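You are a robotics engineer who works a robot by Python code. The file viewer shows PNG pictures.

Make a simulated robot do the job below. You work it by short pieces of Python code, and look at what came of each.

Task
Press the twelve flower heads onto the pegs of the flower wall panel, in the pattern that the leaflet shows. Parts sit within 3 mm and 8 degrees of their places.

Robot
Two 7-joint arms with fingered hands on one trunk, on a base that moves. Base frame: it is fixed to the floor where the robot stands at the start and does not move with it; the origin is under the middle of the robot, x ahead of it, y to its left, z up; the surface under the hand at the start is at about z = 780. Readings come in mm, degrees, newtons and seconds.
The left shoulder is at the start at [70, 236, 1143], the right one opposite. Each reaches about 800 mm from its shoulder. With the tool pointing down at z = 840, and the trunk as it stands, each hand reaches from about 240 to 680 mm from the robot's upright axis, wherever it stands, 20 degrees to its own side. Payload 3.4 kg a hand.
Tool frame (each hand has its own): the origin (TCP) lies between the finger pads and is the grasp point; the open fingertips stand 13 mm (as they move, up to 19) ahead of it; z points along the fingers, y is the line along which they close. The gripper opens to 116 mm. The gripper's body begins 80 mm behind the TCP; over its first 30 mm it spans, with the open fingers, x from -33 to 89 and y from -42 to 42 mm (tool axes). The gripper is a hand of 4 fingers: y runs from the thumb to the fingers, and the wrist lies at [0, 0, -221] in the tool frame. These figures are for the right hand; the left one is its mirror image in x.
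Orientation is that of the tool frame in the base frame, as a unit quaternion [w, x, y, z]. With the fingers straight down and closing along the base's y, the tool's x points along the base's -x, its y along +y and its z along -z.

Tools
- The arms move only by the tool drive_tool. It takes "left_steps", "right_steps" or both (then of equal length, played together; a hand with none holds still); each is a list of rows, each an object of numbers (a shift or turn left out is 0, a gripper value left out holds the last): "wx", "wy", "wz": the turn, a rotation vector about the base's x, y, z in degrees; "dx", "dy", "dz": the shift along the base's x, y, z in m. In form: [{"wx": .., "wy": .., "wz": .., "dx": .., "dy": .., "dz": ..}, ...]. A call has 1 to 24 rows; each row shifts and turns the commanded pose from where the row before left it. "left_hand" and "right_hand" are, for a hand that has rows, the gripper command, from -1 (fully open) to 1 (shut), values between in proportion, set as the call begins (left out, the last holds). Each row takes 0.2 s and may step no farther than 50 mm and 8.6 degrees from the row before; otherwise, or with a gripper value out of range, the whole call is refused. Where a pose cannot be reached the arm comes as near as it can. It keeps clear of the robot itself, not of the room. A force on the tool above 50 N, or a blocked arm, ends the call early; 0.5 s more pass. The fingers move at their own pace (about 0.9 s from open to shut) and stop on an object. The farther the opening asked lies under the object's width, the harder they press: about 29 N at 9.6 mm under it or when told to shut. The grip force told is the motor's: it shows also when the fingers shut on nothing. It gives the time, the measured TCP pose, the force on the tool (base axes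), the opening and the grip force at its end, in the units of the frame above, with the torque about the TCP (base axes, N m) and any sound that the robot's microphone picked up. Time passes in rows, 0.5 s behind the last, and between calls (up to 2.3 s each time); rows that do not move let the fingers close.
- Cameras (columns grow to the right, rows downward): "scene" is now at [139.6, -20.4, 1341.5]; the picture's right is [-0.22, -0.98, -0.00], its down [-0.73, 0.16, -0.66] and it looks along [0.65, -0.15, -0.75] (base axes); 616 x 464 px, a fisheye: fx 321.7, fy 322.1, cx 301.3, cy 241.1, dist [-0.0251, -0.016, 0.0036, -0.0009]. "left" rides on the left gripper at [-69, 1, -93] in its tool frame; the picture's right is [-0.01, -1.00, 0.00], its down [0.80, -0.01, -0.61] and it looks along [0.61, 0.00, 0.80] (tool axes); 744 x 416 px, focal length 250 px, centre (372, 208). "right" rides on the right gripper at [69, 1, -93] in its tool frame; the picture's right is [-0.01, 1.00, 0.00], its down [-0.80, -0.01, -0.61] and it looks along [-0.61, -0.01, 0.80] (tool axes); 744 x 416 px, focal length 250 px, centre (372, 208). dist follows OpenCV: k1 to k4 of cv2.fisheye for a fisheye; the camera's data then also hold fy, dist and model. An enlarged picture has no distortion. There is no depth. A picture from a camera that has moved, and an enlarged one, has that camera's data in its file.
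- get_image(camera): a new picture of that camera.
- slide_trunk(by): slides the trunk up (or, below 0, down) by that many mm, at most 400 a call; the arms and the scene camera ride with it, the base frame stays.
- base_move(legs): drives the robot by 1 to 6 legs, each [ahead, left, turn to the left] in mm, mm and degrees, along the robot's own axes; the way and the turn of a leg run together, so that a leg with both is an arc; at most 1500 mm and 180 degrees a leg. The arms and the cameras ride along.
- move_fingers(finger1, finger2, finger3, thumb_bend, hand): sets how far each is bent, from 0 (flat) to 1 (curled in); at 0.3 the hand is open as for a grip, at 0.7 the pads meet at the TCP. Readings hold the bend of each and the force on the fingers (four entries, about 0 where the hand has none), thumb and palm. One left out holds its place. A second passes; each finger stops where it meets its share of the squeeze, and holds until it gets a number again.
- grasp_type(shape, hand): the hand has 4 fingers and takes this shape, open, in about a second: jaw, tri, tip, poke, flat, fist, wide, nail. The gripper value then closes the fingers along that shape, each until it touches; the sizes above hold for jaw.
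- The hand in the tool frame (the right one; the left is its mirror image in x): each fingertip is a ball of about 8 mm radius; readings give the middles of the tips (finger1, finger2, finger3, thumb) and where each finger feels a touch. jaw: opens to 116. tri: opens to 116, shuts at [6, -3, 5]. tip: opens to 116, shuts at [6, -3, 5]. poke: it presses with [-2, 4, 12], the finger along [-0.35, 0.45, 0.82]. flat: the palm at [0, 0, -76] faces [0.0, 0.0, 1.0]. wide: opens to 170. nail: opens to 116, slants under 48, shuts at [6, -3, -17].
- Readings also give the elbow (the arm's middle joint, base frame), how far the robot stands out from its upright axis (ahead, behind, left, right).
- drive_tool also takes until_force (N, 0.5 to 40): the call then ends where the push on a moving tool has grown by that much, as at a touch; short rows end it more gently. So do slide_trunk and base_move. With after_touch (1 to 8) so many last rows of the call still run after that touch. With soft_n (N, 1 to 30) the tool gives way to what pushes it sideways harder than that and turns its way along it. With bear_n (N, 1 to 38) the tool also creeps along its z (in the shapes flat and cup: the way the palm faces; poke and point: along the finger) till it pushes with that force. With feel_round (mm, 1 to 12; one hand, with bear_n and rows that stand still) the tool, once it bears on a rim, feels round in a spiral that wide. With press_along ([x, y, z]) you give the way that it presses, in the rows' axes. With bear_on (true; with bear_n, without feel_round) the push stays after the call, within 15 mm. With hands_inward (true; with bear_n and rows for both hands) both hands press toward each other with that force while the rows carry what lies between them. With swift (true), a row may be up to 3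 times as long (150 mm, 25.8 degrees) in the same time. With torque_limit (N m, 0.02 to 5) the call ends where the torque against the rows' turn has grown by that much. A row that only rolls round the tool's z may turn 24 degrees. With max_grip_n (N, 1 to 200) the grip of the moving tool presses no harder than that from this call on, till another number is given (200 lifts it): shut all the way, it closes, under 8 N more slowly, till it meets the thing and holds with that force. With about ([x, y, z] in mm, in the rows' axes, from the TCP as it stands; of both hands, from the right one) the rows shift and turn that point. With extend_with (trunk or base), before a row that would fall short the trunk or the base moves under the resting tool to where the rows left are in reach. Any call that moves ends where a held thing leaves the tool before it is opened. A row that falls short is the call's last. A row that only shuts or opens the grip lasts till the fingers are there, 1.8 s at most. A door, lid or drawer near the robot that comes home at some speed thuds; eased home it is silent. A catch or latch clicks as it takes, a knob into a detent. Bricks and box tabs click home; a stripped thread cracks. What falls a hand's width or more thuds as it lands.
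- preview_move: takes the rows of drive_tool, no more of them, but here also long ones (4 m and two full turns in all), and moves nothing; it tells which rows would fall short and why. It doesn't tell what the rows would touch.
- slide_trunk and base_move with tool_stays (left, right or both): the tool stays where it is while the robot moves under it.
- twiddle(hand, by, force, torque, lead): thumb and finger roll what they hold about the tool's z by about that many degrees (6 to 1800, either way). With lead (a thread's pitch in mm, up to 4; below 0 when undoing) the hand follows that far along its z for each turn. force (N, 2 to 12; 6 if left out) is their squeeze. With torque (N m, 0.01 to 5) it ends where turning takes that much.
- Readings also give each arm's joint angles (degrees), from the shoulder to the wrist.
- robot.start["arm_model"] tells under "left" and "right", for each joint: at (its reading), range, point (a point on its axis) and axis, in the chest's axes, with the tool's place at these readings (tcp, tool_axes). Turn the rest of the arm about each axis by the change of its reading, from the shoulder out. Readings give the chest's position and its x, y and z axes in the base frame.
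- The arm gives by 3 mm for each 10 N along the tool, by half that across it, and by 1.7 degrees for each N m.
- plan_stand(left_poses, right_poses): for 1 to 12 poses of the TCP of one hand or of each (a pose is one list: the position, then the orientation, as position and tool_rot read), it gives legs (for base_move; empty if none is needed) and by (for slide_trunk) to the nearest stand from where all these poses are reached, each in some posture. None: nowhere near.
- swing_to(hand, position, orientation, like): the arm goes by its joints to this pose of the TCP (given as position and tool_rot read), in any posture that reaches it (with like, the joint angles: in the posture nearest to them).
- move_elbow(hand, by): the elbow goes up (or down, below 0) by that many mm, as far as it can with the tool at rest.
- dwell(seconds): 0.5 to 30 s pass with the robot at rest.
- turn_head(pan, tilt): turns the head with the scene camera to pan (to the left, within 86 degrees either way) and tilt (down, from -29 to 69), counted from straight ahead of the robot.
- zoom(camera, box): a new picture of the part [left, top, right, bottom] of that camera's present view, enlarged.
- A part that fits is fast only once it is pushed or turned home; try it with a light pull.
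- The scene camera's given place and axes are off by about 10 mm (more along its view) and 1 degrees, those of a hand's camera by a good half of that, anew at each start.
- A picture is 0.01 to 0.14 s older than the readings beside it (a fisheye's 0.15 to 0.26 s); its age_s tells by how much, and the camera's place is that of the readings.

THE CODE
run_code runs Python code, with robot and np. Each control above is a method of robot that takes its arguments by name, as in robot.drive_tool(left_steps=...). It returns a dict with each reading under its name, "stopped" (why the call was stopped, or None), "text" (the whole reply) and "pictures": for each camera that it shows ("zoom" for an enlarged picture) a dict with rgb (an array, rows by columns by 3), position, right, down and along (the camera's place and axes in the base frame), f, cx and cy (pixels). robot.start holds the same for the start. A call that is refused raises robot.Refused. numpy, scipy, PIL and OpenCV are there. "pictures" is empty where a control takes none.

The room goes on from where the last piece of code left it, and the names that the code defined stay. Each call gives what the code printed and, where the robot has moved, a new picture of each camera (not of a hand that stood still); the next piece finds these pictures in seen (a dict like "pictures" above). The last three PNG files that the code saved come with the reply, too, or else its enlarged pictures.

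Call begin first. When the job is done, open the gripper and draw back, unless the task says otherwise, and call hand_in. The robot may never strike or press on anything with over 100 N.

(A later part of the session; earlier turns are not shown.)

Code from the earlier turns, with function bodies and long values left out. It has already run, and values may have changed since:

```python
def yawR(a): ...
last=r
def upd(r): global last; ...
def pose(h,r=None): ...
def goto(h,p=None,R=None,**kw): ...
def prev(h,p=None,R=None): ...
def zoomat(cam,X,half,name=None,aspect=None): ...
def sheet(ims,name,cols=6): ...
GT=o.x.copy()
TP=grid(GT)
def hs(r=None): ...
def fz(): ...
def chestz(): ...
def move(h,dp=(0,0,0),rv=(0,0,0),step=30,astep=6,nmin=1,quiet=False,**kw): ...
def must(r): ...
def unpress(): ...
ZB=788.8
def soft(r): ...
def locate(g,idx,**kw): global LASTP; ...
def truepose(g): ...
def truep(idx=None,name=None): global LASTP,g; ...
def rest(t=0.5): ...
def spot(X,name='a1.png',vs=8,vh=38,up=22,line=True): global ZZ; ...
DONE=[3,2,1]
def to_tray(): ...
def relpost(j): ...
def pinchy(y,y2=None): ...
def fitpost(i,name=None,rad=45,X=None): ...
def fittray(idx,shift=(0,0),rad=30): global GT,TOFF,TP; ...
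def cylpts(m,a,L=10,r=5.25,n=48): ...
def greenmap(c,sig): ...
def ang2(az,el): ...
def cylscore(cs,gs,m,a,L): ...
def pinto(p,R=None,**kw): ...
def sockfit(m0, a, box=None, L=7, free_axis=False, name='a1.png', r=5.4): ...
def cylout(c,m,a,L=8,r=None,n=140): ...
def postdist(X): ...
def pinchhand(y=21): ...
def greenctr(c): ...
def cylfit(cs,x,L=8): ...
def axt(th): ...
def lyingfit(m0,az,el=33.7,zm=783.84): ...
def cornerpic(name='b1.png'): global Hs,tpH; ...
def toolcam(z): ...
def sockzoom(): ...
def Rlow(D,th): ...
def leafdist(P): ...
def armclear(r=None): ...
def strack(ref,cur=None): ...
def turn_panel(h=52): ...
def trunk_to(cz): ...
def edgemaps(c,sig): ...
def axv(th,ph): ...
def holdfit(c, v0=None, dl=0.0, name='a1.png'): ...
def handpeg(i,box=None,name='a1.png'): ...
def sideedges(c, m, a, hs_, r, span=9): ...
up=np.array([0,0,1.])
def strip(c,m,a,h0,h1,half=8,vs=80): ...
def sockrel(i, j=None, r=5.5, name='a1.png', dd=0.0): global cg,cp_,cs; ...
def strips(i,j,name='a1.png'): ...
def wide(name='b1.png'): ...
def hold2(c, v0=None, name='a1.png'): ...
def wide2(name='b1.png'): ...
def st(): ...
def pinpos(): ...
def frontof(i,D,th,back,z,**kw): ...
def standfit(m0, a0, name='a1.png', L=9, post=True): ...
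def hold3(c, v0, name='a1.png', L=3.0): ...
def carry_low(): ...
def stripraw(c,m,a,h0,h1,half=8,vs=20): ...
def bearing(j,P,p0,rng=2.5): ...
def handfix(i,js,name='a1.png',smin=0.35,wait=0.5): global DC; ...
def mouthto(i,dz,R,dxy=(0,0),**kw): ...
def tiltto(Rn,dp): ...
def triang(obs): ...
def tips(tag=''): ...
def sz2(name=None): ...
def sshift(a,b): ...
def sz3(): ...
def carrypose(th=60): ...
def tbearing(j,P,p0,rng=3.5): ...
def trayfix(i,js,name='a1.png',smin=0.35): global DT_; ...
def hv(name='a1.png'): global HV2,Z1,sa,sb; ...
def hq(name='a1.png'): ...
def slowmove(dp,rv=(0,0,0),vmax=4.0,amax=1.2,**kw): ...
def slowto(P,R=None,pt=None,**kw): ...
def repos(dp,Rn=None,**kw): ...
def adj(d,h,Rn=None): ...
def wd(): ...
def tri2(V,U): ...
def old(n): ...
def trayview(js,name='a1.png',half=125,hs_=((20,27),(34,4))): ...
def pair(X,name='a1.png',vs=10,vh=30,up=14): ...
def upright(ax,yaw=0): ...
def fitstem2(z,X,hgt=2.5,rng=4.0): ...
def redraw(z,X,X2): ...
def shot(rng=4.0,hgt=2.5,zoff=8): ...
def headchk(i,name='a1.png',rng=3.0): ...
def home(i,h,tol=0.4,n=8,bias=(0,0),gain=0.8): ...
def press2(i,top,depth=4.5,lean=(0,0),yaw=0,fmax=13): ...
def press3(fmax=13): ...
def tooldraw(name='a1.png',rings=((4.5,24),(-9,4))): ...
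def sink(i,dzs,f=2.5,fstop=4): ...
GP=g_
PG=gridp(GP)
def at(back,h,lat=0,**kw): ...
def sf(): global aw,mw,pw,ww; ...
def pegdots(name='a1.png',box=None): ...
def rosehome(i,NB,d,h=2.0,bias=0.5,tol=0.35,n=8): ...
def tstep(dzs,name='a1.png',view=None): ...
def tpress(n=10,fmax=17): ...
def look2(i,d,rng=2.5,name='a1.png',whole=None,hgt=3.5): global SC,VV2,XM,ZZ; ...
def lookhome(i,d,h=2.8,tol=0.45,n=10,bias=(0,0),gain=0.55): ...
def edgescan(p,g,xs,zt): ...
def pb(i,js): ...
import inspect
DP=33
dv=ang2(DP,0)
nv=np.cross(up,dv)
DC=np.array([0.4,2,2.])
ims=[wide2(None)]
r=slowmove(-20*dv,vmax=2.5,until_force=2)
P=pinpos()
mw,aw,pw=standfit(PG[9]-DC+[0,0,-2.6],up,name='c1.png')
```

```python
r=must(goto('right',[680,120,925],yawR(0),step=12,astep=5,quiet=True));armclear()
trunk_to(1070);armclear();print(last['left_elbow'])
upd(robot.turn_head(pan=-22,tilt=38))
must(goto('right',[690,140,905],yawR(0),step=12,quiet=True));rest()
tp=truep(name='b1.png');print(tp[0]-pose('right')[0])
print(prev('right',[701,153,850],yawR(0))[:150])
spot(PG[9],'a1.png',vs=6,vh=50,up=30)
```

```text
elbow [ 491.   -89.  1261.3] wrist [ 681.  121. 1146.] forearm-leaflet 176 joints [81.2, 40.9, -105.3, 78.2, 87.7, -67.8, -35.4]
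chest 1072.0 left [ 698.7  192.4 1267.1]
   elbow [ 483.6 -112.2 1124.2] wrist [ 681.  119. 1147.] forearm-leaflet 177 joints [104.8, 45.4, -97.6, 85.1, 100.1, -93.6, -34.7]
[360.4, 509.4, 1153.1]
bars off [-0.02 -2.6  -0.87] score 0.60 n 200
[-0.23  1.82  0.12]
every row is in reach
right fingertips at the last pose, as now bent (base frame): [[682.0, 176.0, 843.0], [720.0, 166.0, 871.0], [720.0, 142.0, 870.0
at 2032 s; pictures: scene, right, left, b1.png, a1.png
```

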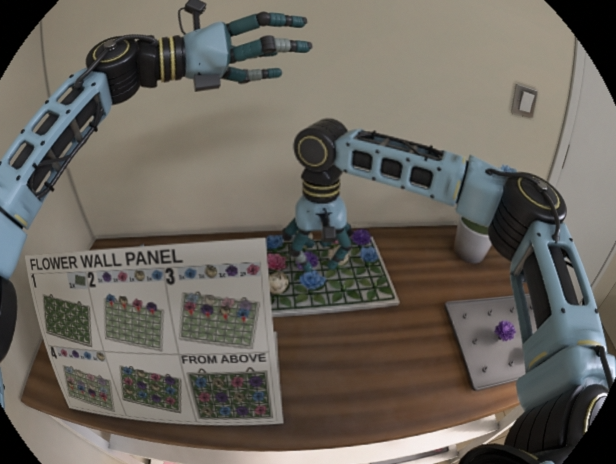

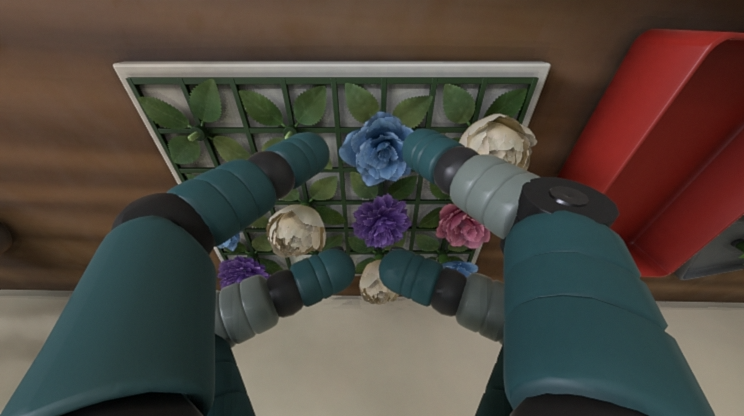

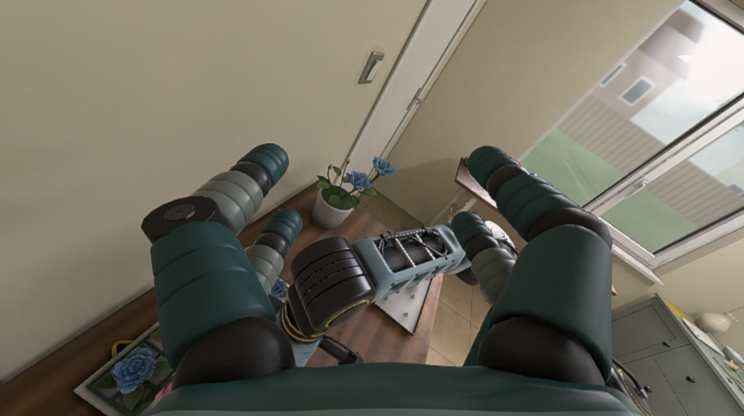

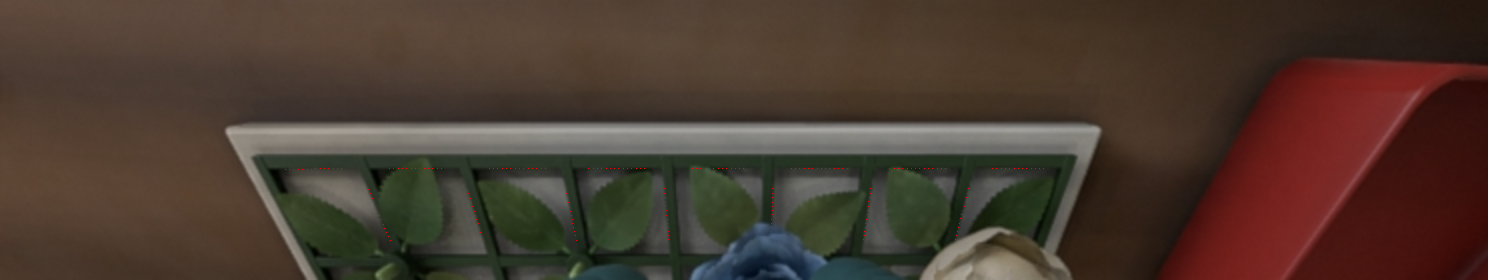

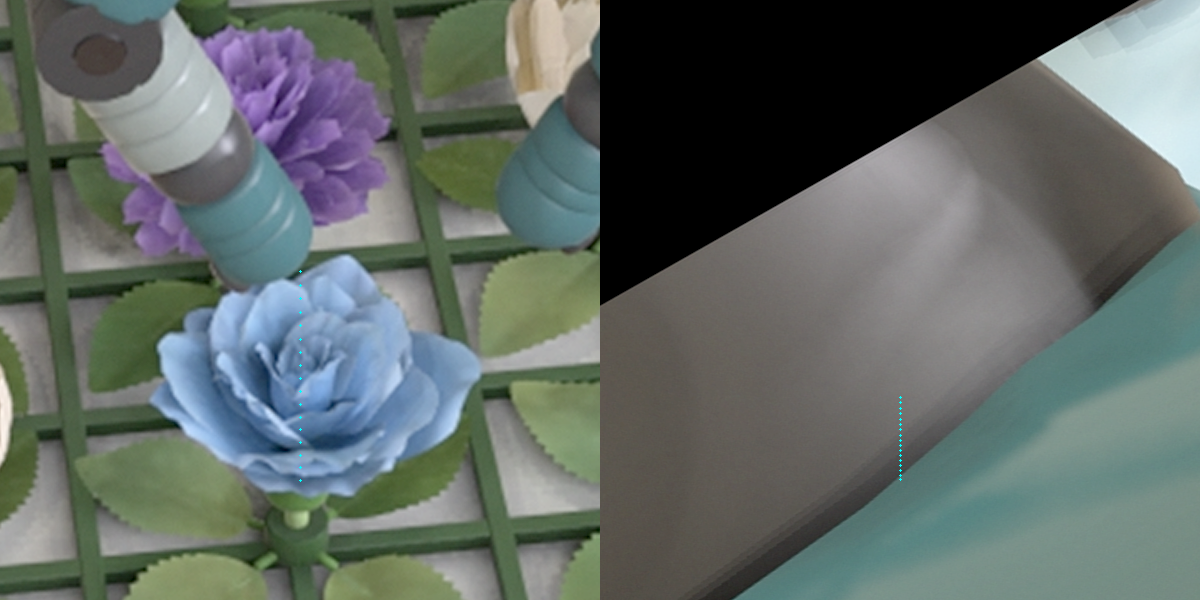

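```python
OFF=np.array([0,-2.2,-0.8])
upd(robot.drive_tool(right_steps=[{}],max_grip_n=30));upd(robot.grasp_type(shape='poke',hand='right'))
R=yawR(0);t=PG[9]+OFF-R.apply([1.5,-0.6,0]);zc=PG[9][2]-2.6+39+14
must(goto('right',[t[0],t[1],zc+10],R,step=8,quiet=True,until_force=2));rest();hs()
tp=truep(name='b1.png');print('bars: finger rel tip',tp[0]+tp[1].apply([1.5,-0.6,14])-PG[9])
g1,e,n=locate(GP,[10,11],rad=40,fixyaw=True);tp=truepose(g1);print('pegs: finger rel tip',tp[0]+tp[1].apply([1.5,-0.6,14])-PG[9],e,n)
spot(PG[9],'a1.png',vs=6,vh=50,up=30)
```

```text
w 0.0 g 0.1 ff [0.0, 0.0, 0.0, 0.0, 0.0, 0.1] tips [[19.3, 13.0, -21.3], [-18.6, 12.0, -20.8], [-18.7, -11.6, -20.4], [1.4, 0.5, 6.1]] touch None
bars off [ 0.85 -1.45 -0.4 ] score 0.56 n 213
bars: finger rel tip [ 0.27 -0.53 46.14]
pegs: finger rel tip [ 0.41 -0.57 46.25] 0.02681086029132533 2
at 2036 s; pictures: scene, right, b1.png, a1.png
```

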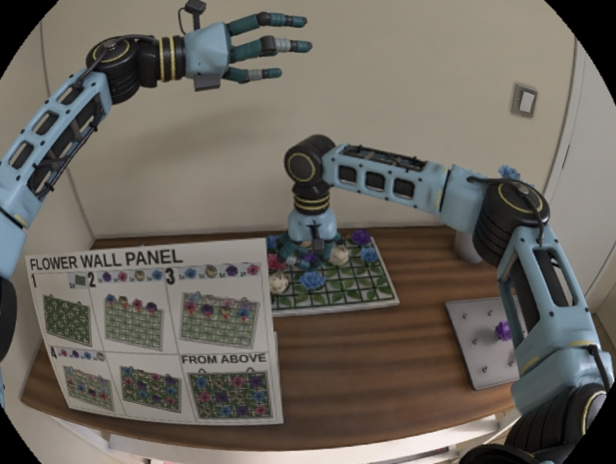

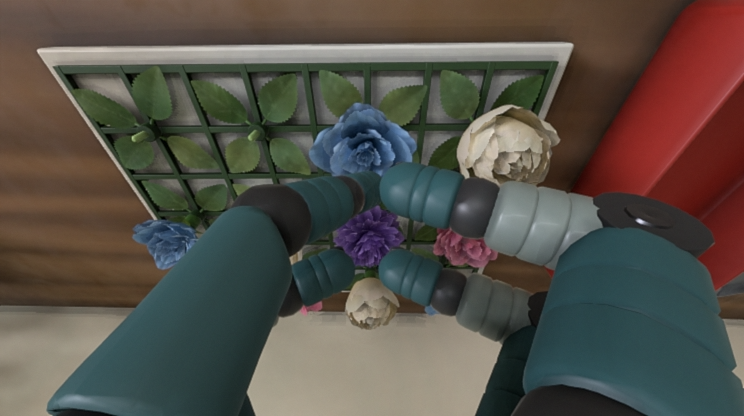

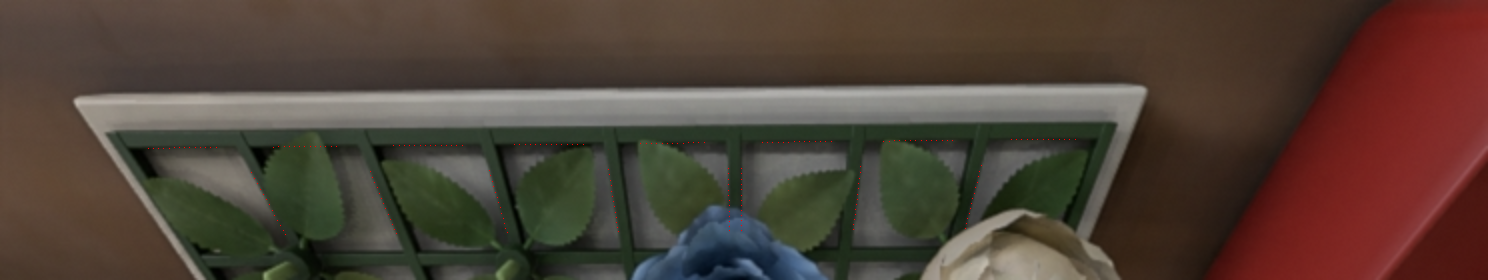

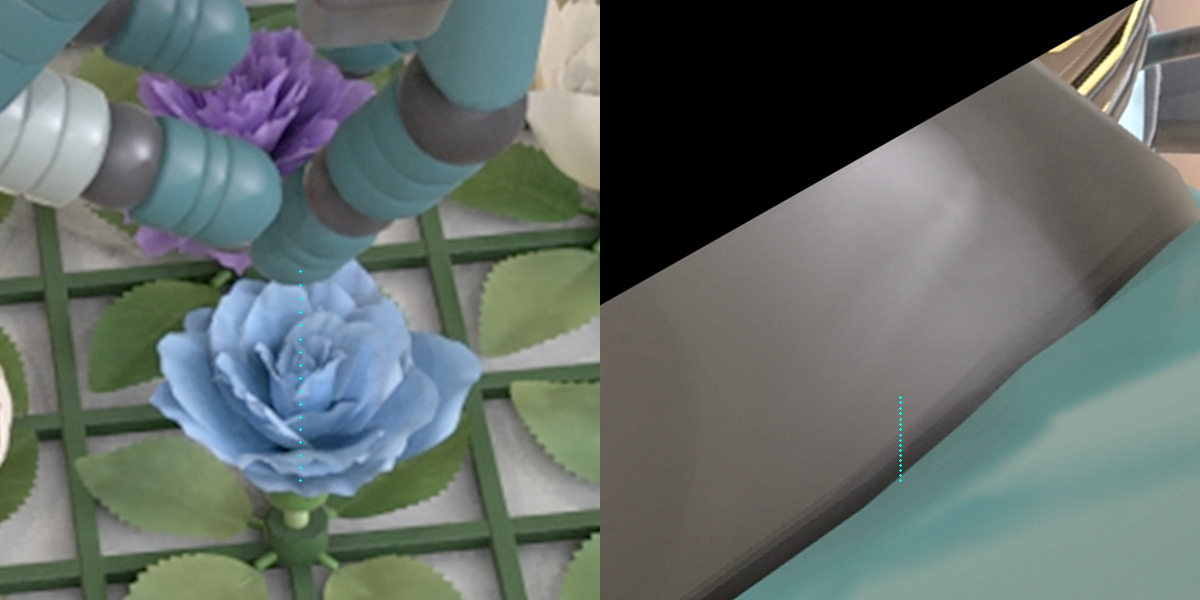

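```python
soft(upd(robot.slide_trunk(by=-7.5)));print(last['right_force'],last['right_finger forces'])
ok=tpress(n=13);print(ok)
rest();spot(PG[9],'a1.png',vs=6,vh=50,up=30)
```

```text
[0.8, -1.0, 0.3] [0.0, 0.0, 0.0, 0.0, 0.0, 0.1]
[0.7, 0.1, -0.3] 0.0 None []
[0.0, 0.0, -0.4] 0.1 None []
[0.1, 0.4, 0.8] 0.8 [None, None, None, [2.8, -2.0, 16.7]] []
[-0.3, -0.1, 2.9] 2.7 [None, None, None, [2.0, -1.2, 15.8]] []
[-0.5, -0.8, 3.9] 3.5 [None, None, None, [1.9, -0.6, 16.3]] []
[-0.3, -0.1, 5.3] 5.0 [None, None, None, [1.8, -3.3, 15.7]] []
[-1.2, 0.4, 6.0] 6.2 [None, None, None, [2.8, -1.2, 14.9]] []
[-0.9, 0.4, 6.0] 6.2 [None, None, None, [1.9, -0.7, 16.1]] []
[-0.5, 0.0, 6.5] 6.2 [None, None, None, [1.5, -2.2, 16.2]] ['heard: snap']
True
at 2045 s; pictures: scene, right, left, a1.png
```

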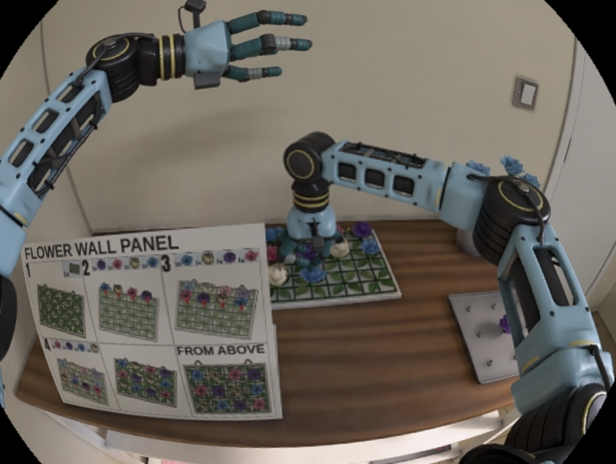

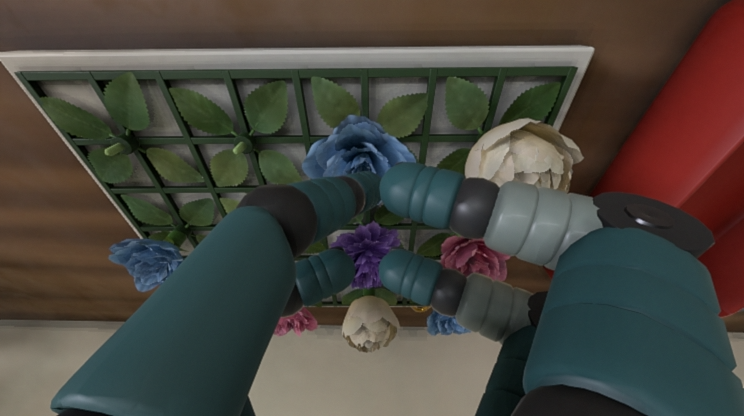

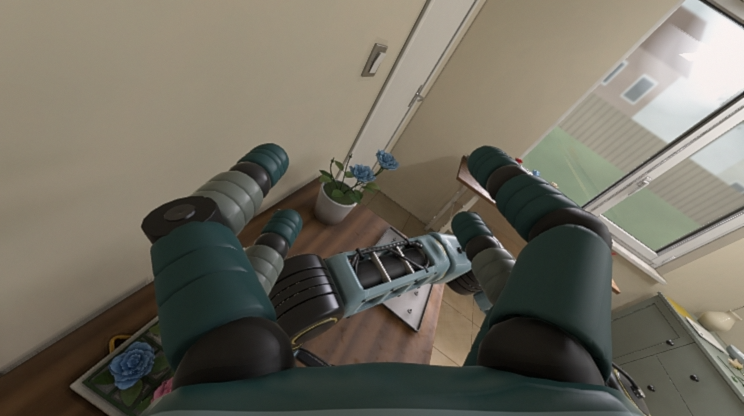

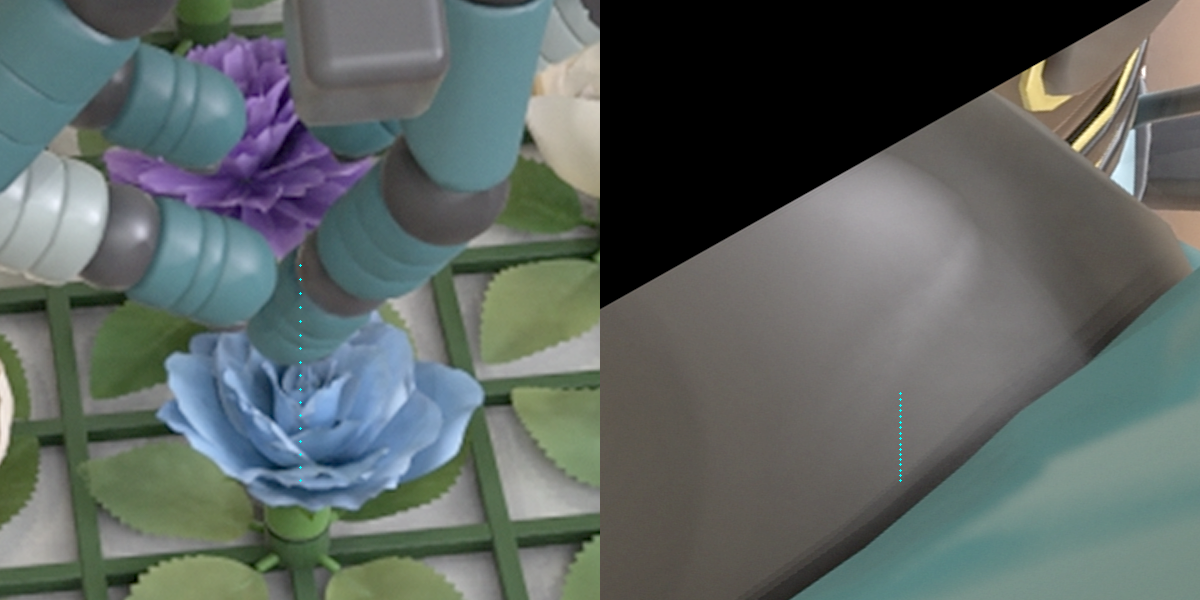

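```python
r=upd(robot.slide_trunk(by=-1.2));print(r['right_force'],r['right_finger forces'])
upd(robot.slide_trunk(by=12));unpress();DONE.append(9)
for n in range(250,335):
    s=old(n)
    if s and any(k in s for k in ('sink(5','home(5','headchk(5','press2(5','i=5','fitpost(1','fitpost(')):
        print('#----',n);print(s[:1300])
```

```text
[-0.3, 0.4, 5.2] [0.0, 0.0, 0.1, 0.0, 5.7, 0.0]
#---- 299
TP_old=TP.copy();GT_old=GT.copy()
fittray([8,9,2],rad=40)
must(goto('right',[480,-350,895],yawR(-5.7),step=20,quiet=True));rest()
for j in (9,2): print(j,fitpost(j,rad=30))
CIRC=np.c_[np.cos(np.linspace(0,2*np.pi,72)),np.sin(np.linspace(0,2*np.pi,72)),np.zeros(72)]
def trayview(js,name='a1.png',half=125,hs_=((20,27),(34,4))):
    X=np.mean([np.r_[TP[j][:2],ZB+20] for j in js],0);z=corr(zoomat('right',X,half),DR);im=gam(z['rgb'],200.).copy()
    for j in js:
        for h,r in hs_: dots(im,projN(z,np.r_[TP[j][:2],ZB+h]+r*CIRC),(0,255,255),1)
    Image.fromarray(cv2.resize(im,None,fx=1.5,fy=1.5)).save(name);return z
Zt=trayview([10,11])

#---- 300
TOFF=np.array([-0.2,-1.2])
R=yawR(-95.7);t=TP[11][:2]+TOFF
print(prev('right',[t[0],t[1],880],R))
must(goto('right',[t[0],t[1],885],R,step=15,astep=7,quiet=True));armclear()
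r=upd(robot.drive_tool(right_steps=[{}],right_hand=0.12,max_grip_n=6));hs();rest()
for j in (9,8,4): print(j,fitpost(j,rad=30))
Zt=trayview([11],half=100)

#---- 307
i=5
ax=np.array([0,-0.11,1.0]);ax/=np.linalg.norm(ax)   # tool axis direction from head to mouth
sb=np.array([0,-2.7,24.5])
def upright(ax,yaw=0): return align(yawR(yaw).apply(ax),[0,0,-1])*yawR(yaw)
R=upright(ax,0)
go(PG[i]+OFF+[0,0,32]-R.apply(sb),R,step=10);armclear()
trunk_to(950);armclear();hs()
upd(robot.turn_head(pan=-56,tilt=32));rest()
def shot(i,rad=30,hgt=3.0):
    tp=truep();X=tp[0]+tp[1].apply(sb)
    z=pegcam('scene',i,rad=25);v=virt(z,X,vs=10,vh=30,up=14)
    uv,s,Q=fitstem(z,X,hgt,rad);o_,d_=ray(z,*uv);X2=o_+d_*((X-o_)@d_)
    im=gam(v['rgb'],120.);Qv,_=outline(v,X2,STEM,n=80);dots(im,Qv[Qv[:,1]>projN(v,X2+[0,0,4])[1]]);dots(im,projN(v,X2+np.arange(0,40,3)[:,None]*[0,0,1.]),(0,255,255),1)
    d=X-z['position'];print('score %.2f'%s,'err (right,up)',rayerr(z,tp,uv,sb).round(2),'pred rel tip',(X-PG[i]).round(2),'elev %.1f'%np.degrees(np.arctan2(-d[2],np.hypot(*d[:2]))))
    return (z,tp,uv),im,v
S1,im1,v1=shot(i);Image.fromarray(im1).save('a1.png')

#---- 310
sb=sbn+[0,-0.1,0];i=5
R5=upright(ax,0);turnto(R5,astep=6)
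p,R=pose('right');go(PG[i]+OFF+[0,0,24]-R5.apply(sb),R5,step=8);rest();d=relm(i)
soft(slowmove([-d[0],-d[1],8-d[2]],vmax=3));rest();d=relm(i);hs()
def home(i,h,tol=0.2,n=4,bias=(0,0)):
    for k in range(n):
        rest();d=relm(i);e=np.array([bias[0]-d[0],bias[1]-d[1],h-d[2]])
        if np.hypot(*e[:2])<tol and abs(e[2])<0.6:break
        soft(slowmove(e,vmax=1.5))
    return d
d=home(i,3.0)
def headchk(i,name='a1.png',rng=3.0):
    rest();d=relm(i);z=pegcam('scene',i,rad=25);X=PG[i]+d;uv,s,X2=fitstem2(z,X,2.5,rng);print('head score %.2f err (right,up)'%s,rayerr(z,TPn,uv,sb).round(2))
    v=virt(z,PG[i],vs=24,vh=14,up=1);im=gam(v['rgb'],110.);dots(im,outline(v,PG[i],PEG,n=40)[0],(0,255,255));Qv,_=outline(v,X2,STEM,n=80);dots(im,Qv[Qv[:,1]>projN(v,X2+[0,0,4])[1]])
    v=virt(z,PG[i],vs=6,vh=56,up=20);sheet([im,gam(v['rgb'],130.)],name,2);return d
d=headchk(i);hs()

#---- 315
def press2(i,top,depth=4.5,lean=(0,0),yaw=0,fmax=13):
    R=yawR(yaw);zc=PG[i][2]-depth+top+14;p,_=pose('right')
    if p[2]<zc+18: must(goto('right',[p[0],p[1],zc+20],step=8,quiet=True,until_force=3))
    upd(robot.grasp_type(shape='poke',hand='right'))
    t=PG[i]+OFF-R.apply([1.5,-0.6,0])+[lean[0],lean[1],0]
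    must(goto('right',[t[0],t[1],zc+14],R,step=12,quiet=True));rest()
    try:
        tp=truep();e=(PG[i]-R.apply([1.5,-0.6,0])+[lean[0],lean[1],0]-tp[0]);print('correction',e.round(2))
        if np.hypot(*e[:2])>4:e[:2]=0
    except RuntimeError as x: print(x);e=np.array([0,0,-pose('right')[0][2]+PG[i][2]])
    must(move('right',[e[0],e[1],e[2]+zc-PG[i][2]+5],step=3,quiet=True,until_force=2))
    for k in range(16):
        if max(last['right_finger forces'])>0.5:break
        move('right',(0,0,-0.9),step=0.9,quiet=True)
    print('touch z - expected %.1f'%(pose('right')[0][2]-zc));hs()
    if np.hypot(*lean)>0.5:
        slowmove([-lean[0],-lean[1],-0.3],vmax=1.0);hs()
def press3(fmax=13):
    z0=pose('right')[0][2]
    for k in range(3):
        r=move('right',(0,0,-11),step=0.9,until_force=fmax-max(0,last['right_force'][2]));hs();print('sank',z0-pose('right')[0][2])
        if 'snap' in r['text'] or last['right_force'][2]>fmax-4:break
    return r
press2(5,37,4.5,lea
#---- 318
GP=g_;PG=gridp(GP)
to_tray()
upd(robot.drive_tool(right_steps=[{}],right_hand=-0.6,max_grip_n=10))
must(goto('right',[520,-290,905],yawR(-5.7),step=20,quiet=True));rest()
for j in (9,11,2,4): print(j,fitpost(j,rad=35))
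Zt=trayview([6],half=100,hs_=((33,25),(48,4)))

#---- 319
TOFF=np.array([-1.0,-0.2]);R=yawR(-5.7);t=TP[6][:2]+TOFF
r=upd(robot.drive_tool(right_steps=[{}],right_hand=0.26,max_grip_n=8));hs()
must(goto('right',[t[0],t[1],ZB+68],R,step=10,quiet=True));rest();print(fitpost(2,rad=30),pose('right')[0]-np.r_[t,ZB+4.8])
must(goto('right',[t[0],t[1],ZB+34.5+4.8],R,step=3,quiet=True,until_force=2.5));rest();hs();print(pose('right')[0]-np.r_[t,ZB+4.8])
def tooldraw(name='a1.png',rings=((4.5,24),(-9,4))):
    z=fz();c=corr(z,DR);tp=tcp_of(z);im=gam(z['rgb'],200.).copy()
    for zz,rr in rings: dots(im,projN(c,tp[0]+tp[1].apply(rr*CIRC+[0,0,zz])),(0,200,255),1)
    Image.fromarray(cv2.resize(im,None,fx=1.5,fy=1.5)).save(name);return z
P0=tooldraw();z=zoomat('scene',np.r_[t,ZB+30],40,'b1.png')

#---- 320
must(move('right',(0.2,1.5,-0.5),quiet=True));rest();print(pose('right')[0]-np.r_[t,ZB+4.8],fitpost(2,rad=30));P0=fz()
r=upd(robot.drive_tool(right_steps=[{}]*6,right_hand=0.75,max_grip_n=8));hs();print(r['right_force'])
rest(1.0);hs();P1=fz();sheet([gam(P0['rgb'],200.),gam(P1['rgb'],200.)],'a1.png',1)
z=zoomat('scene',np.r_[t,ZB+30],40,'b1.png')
at 2049 s; pictures: scene, right, left
```

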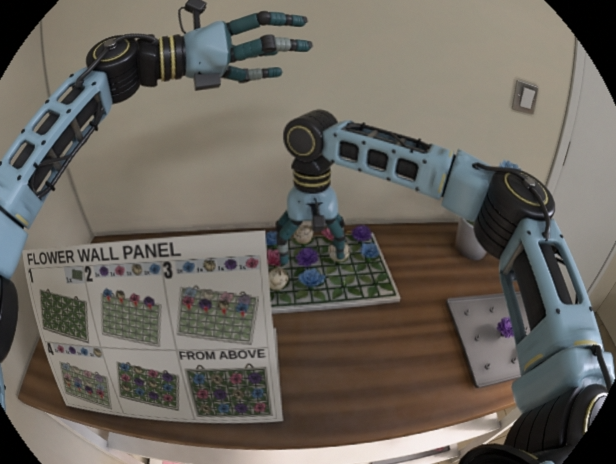

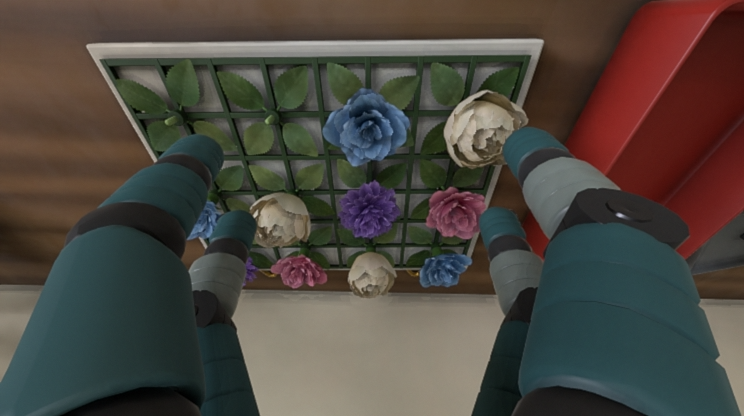

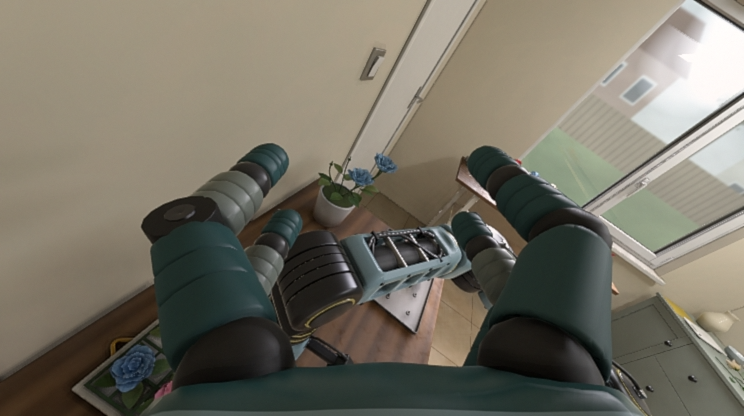

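```python
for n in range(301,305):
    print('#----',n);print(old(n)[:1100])
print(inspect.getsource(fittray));print(TP.round(1),GT)
to_tray()
upd(robot.drive_tool(right_steps=[{}],right_hand=-0.6,max_grip_n=10))
must(goto('right',[520,-270,905],yawR(-5.7),step=20,quiet=True));rest()
for j in (9,11,8,4,6,2,1,0): print(j,fitpost(j,rad=35))
Zt=trayview([5],half=100)
```

```text
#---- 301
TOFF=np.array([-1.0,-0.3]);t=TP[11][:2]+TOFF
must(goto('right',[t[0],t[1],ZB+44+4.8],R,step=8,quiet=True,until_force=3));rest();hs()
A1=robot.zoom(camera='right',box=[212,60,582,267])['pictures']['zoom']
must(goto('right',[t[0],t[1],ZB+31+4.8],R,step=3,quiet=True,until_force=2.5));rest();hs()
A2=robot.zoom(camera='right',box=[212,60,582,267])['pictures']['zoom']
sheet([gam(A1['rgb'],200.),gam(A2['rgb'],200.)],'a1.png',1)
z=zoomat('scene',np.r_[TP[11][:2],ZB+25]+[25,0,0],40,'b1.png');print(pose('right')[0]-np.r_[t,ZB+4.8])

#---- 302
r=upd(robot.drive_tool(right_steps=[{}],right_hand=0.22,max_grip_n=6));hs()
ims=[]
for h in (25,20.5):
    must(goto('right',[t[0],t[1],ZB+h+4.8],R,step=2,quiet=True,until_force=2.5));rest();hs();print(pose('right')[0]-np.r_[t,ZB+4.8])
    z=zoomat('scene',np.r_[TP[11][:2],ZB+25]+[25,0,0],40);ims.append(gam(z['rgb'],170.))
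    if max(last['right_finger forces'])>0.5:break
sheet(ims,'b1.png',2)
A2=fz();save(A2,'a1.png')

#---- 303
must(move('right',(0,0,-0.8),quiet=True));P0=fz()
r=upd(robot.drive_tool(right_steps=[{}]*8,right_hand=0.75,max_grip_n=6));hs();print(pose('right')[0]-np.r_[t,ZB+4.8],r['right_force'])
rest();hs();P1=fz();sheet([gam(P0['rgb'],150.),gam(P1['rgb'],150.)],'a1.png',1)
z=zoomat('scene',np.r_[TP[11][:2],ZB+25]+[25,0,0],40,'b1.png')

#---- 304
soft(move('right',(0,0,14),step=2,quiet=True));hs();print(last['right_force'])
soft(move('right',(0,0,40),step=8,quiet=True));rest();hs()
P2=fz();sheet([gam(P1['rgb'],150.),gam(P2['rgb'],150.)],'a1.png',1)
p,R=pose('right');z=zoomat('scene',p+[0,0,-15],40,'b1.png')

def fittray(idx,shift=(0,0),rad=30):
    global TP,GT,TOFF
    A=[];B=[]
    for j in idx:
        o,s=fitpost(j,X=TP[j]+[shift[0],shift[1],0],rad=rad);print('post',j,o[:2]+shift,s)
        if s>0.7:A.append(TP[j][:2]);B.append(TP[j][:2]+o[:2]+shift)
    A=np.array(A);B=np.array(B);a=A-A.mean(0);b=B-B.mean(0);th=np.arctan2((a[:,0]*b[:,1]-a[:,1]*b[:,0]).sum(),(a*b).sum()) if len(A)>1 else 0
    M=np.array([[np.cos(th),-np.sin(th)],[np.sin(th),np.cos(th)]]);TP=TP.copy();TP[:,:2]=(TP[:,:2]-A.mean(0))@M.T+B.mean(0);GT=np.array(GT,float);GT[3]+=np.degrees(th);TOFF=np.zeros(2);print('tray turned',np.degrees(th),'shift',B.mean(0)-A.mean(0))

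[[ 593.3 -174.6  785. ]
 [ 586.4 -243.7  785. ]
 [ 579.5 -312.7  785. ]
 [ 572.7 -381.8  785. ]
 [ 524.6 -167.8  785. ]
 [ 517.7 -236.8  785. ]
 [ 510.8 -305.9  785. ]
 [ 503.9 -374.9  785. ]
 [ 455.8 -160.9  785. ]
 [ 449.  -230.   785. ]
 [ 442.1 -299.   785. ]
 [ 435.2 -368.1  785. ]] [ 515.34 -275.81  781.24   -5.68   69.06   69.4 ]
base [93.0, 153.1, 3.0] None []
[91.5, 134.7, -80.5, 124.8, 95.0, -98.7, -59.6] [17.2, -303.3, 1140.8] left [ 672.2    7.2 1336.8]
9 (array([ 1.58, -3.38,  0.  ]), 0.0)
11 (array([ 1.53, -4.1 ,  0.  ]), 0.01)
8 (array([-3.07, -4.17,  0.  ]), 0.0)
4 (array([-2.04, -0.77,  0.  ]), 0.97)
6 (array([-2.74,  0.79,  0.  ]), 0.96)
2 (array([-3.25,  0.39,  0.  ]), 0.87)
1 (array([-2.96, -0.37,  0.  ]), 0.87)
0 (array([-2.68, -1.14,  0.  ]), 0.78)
at 2065 s; pictures: scene, right, left, a1.png
```

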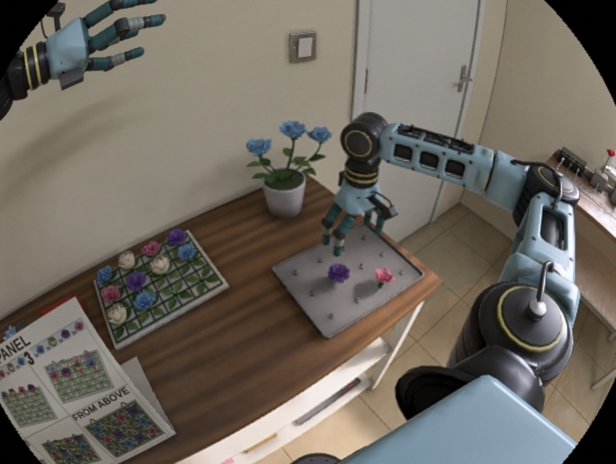

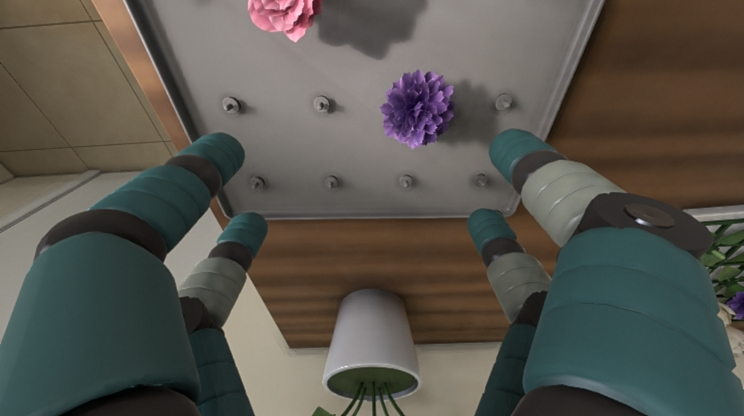

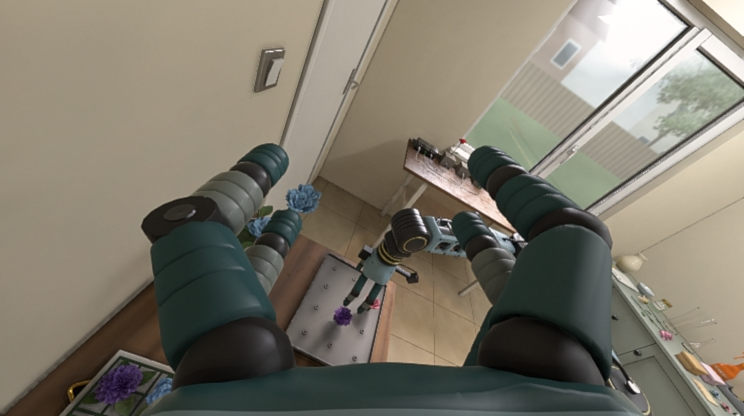

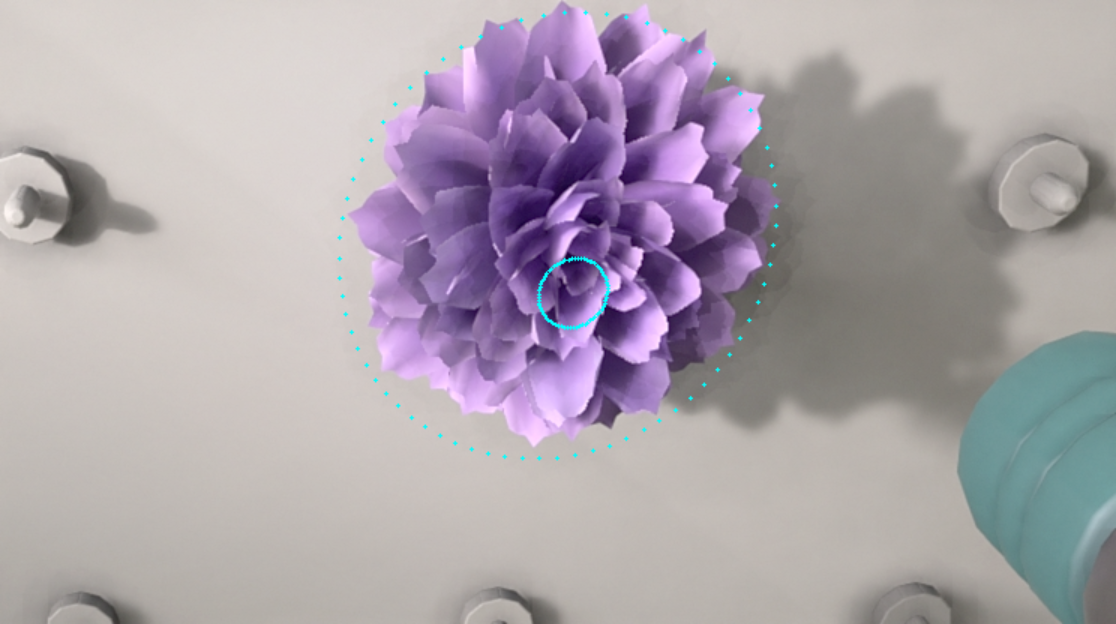

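```python
TOFF=np.array([-2.4,0.0]);R=yawR(-5.7);t=TP[5][:2]+TOFF
r=upd(robot.drive_tool(right_steps=[{}],right_hand=0.12,max_grip_n=6));hs()
must(goto('right',[t[0],t[1],ZB+60],R,step=10,quiet=True));rest()
oo=[fitpost(j,rad=35) for j in (4,6,9,8)];print(oo,pose('right')[0]-np.r_[t,ZB+4.8])
Zt=trayview([5],half=110,name='b1.png')
P0=tooldraw(rings=((35,27),(21,4)))
```

```text
w 46.9 g 0.1 ff [0.0, 0.0, 0.0, 0.0, 0.1, 0.0] tips [[18.5, 29.8, 3.9], [-18.9, 31.3, 4.1], [-18.7, -30.0, 3.9], [19.6, -30.9, 4.0]] touch None
[(array([-1.42, -1.2 ,  0.  ]), 0.41), (array([-2.12,  0.16,  0.  ]), 0.3), (array([-1.1,  0. ,  0. ]), 0.32), (array([-0.79, -0.69,  0.  ]), 0.25)] [ 1.02  0.73 53.8 ]
at 2068 s; pictures: scene, right, b1.png, a1.png
```

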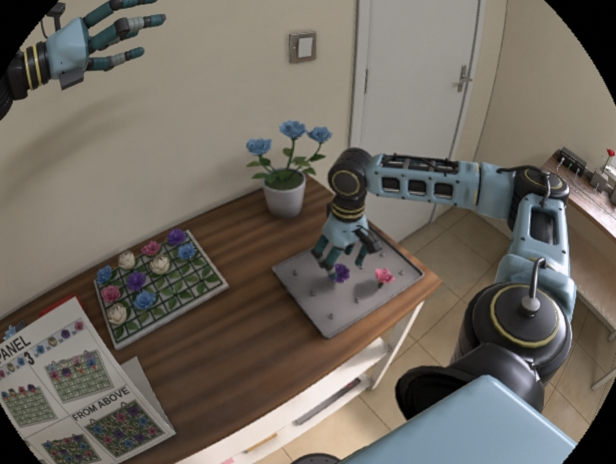

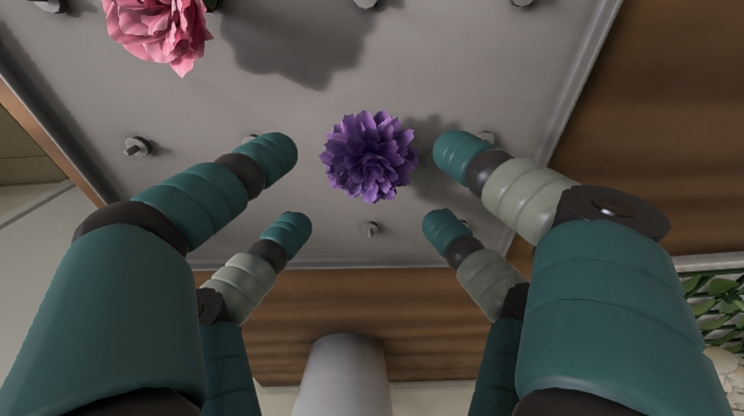

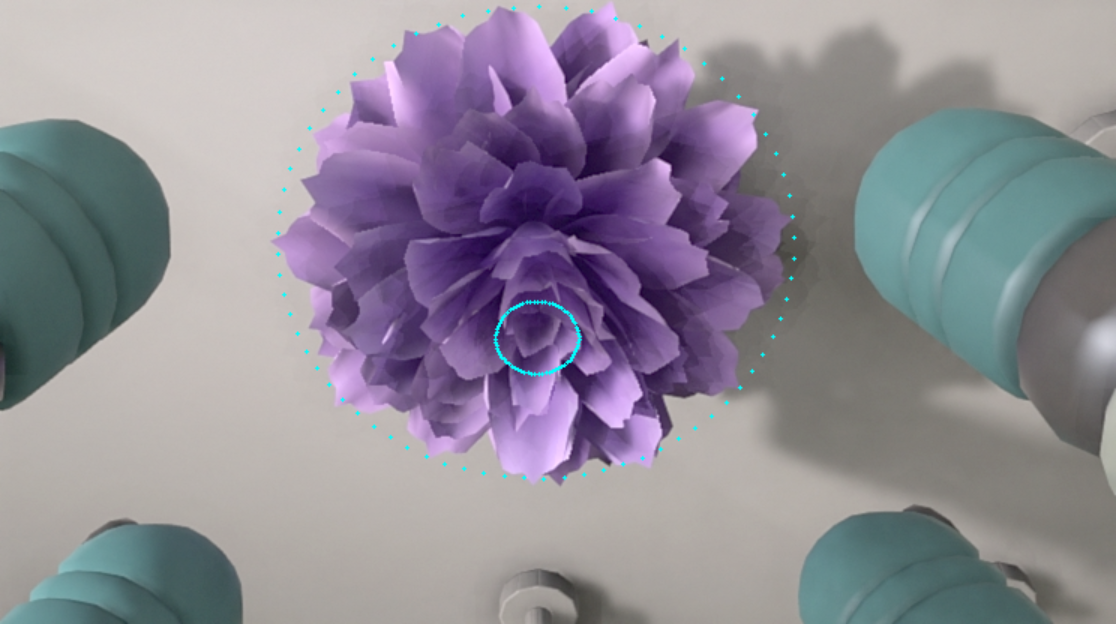

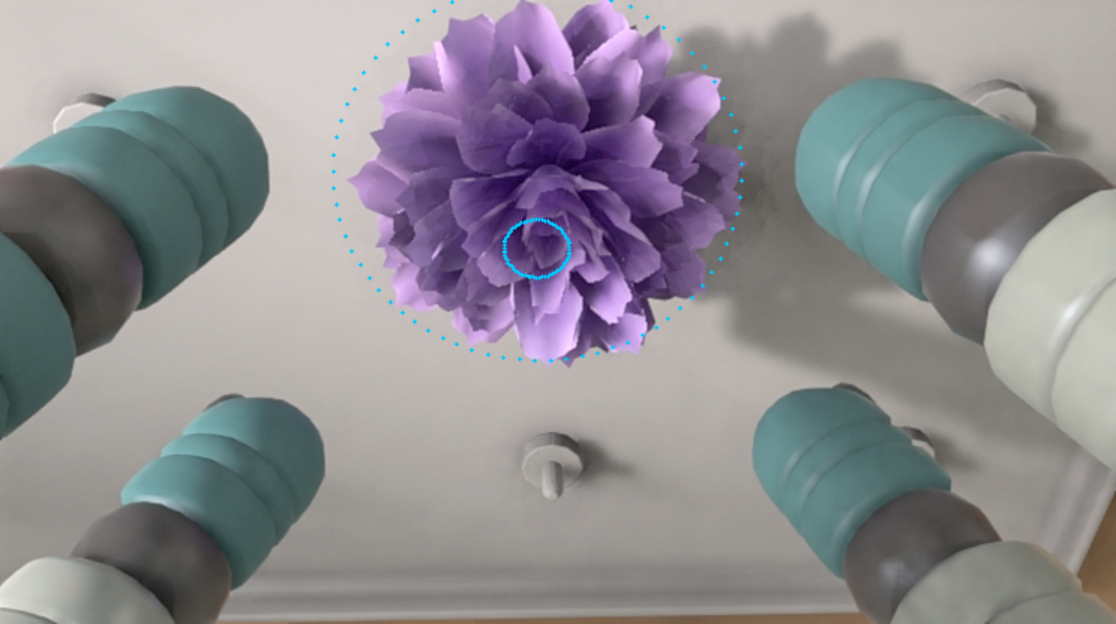

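```python
print(fitpost(1,rad=30),pose('right')[0]-np.r_[TP[5][:2],ZB])
t=TP[5][:2]+[-1.6,0.8]
must(goto('right',[t[0],t[1],ZB+40],R,step=4,quiet=True,until_force=2.5));hs()
r=upd(robot.drive_tool(right_steps=[{}],right_hand=0.2,max_grip_n=6));hs()
must(goto('right',[t[0],t[1],ZB+30],R,step=2,quiet=True,until_force=2.5));rest();hs()
dz=pose('right')[0][2]-ZB-24.8
soft(upd(robot.slide_trunk(by=-float(dz),until_force=2.5)));rest();hs();print(pose('right')[0]-np.r_[t,ZB+4.8],(pose('right')[1]*R.inv()).as_rotvec(degrees=True))
P0=tooldraw(rings=((4.8,26),(-9,4),(24.8,5.5)));z=zoomat('scene',np.r_[t,ZB+20],40,'b1.png')
```

```text
(array([-2.23, -1.02,  0.  ]), 0.72) [-1.38  0.73 58.6 ]
w 50.6 g 0.0 ff [0.0, 0.1, 0.1, 0.1, 0.0, 0.0] tips [[19.0, 32.8, 3.9], [-19.7, 32.9, 4.7], [-19.4, -34.0, 4.0], [19.7, -33.4, 4.9]] touch None
w 45.9 g 0.0 ff [0.0, 0.1, 0.0, 0.0, 0.0, 0.1] tips [[19.9, 31.6, 4.0], [-18.9, 30.9, 5.6], [-19.2, -31.1, 4.5], [19.4, -31.2, 5.0]] touch None
w 46.5 g 0.1 ff [0.1, 0.0, 0.0, 0.1, 0.0, 0.0] tips [[19.9, 31.6, 4.0], [-18.9, 30.9, 5.6], [-18.9, -31.6, 3.9], [19.4, -31.2, 5.0]] touch None
w 46.5 g 0.2 ff [0.1, 0.0, 0.0, 0.0, 0.0, 0.1] tips [[19.9, 31.6, 4.0], [-18.9, 30.9, 5.6], [-18.9, -31.6, 3.9], [19.4, -31.2, 5.0]] touch None
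[-0.68 -0.17 21.1 ] [-0.23 -0.1  -0.03]
at 2075 s; pictures: scene, right, left, a1.png, b1.png
```

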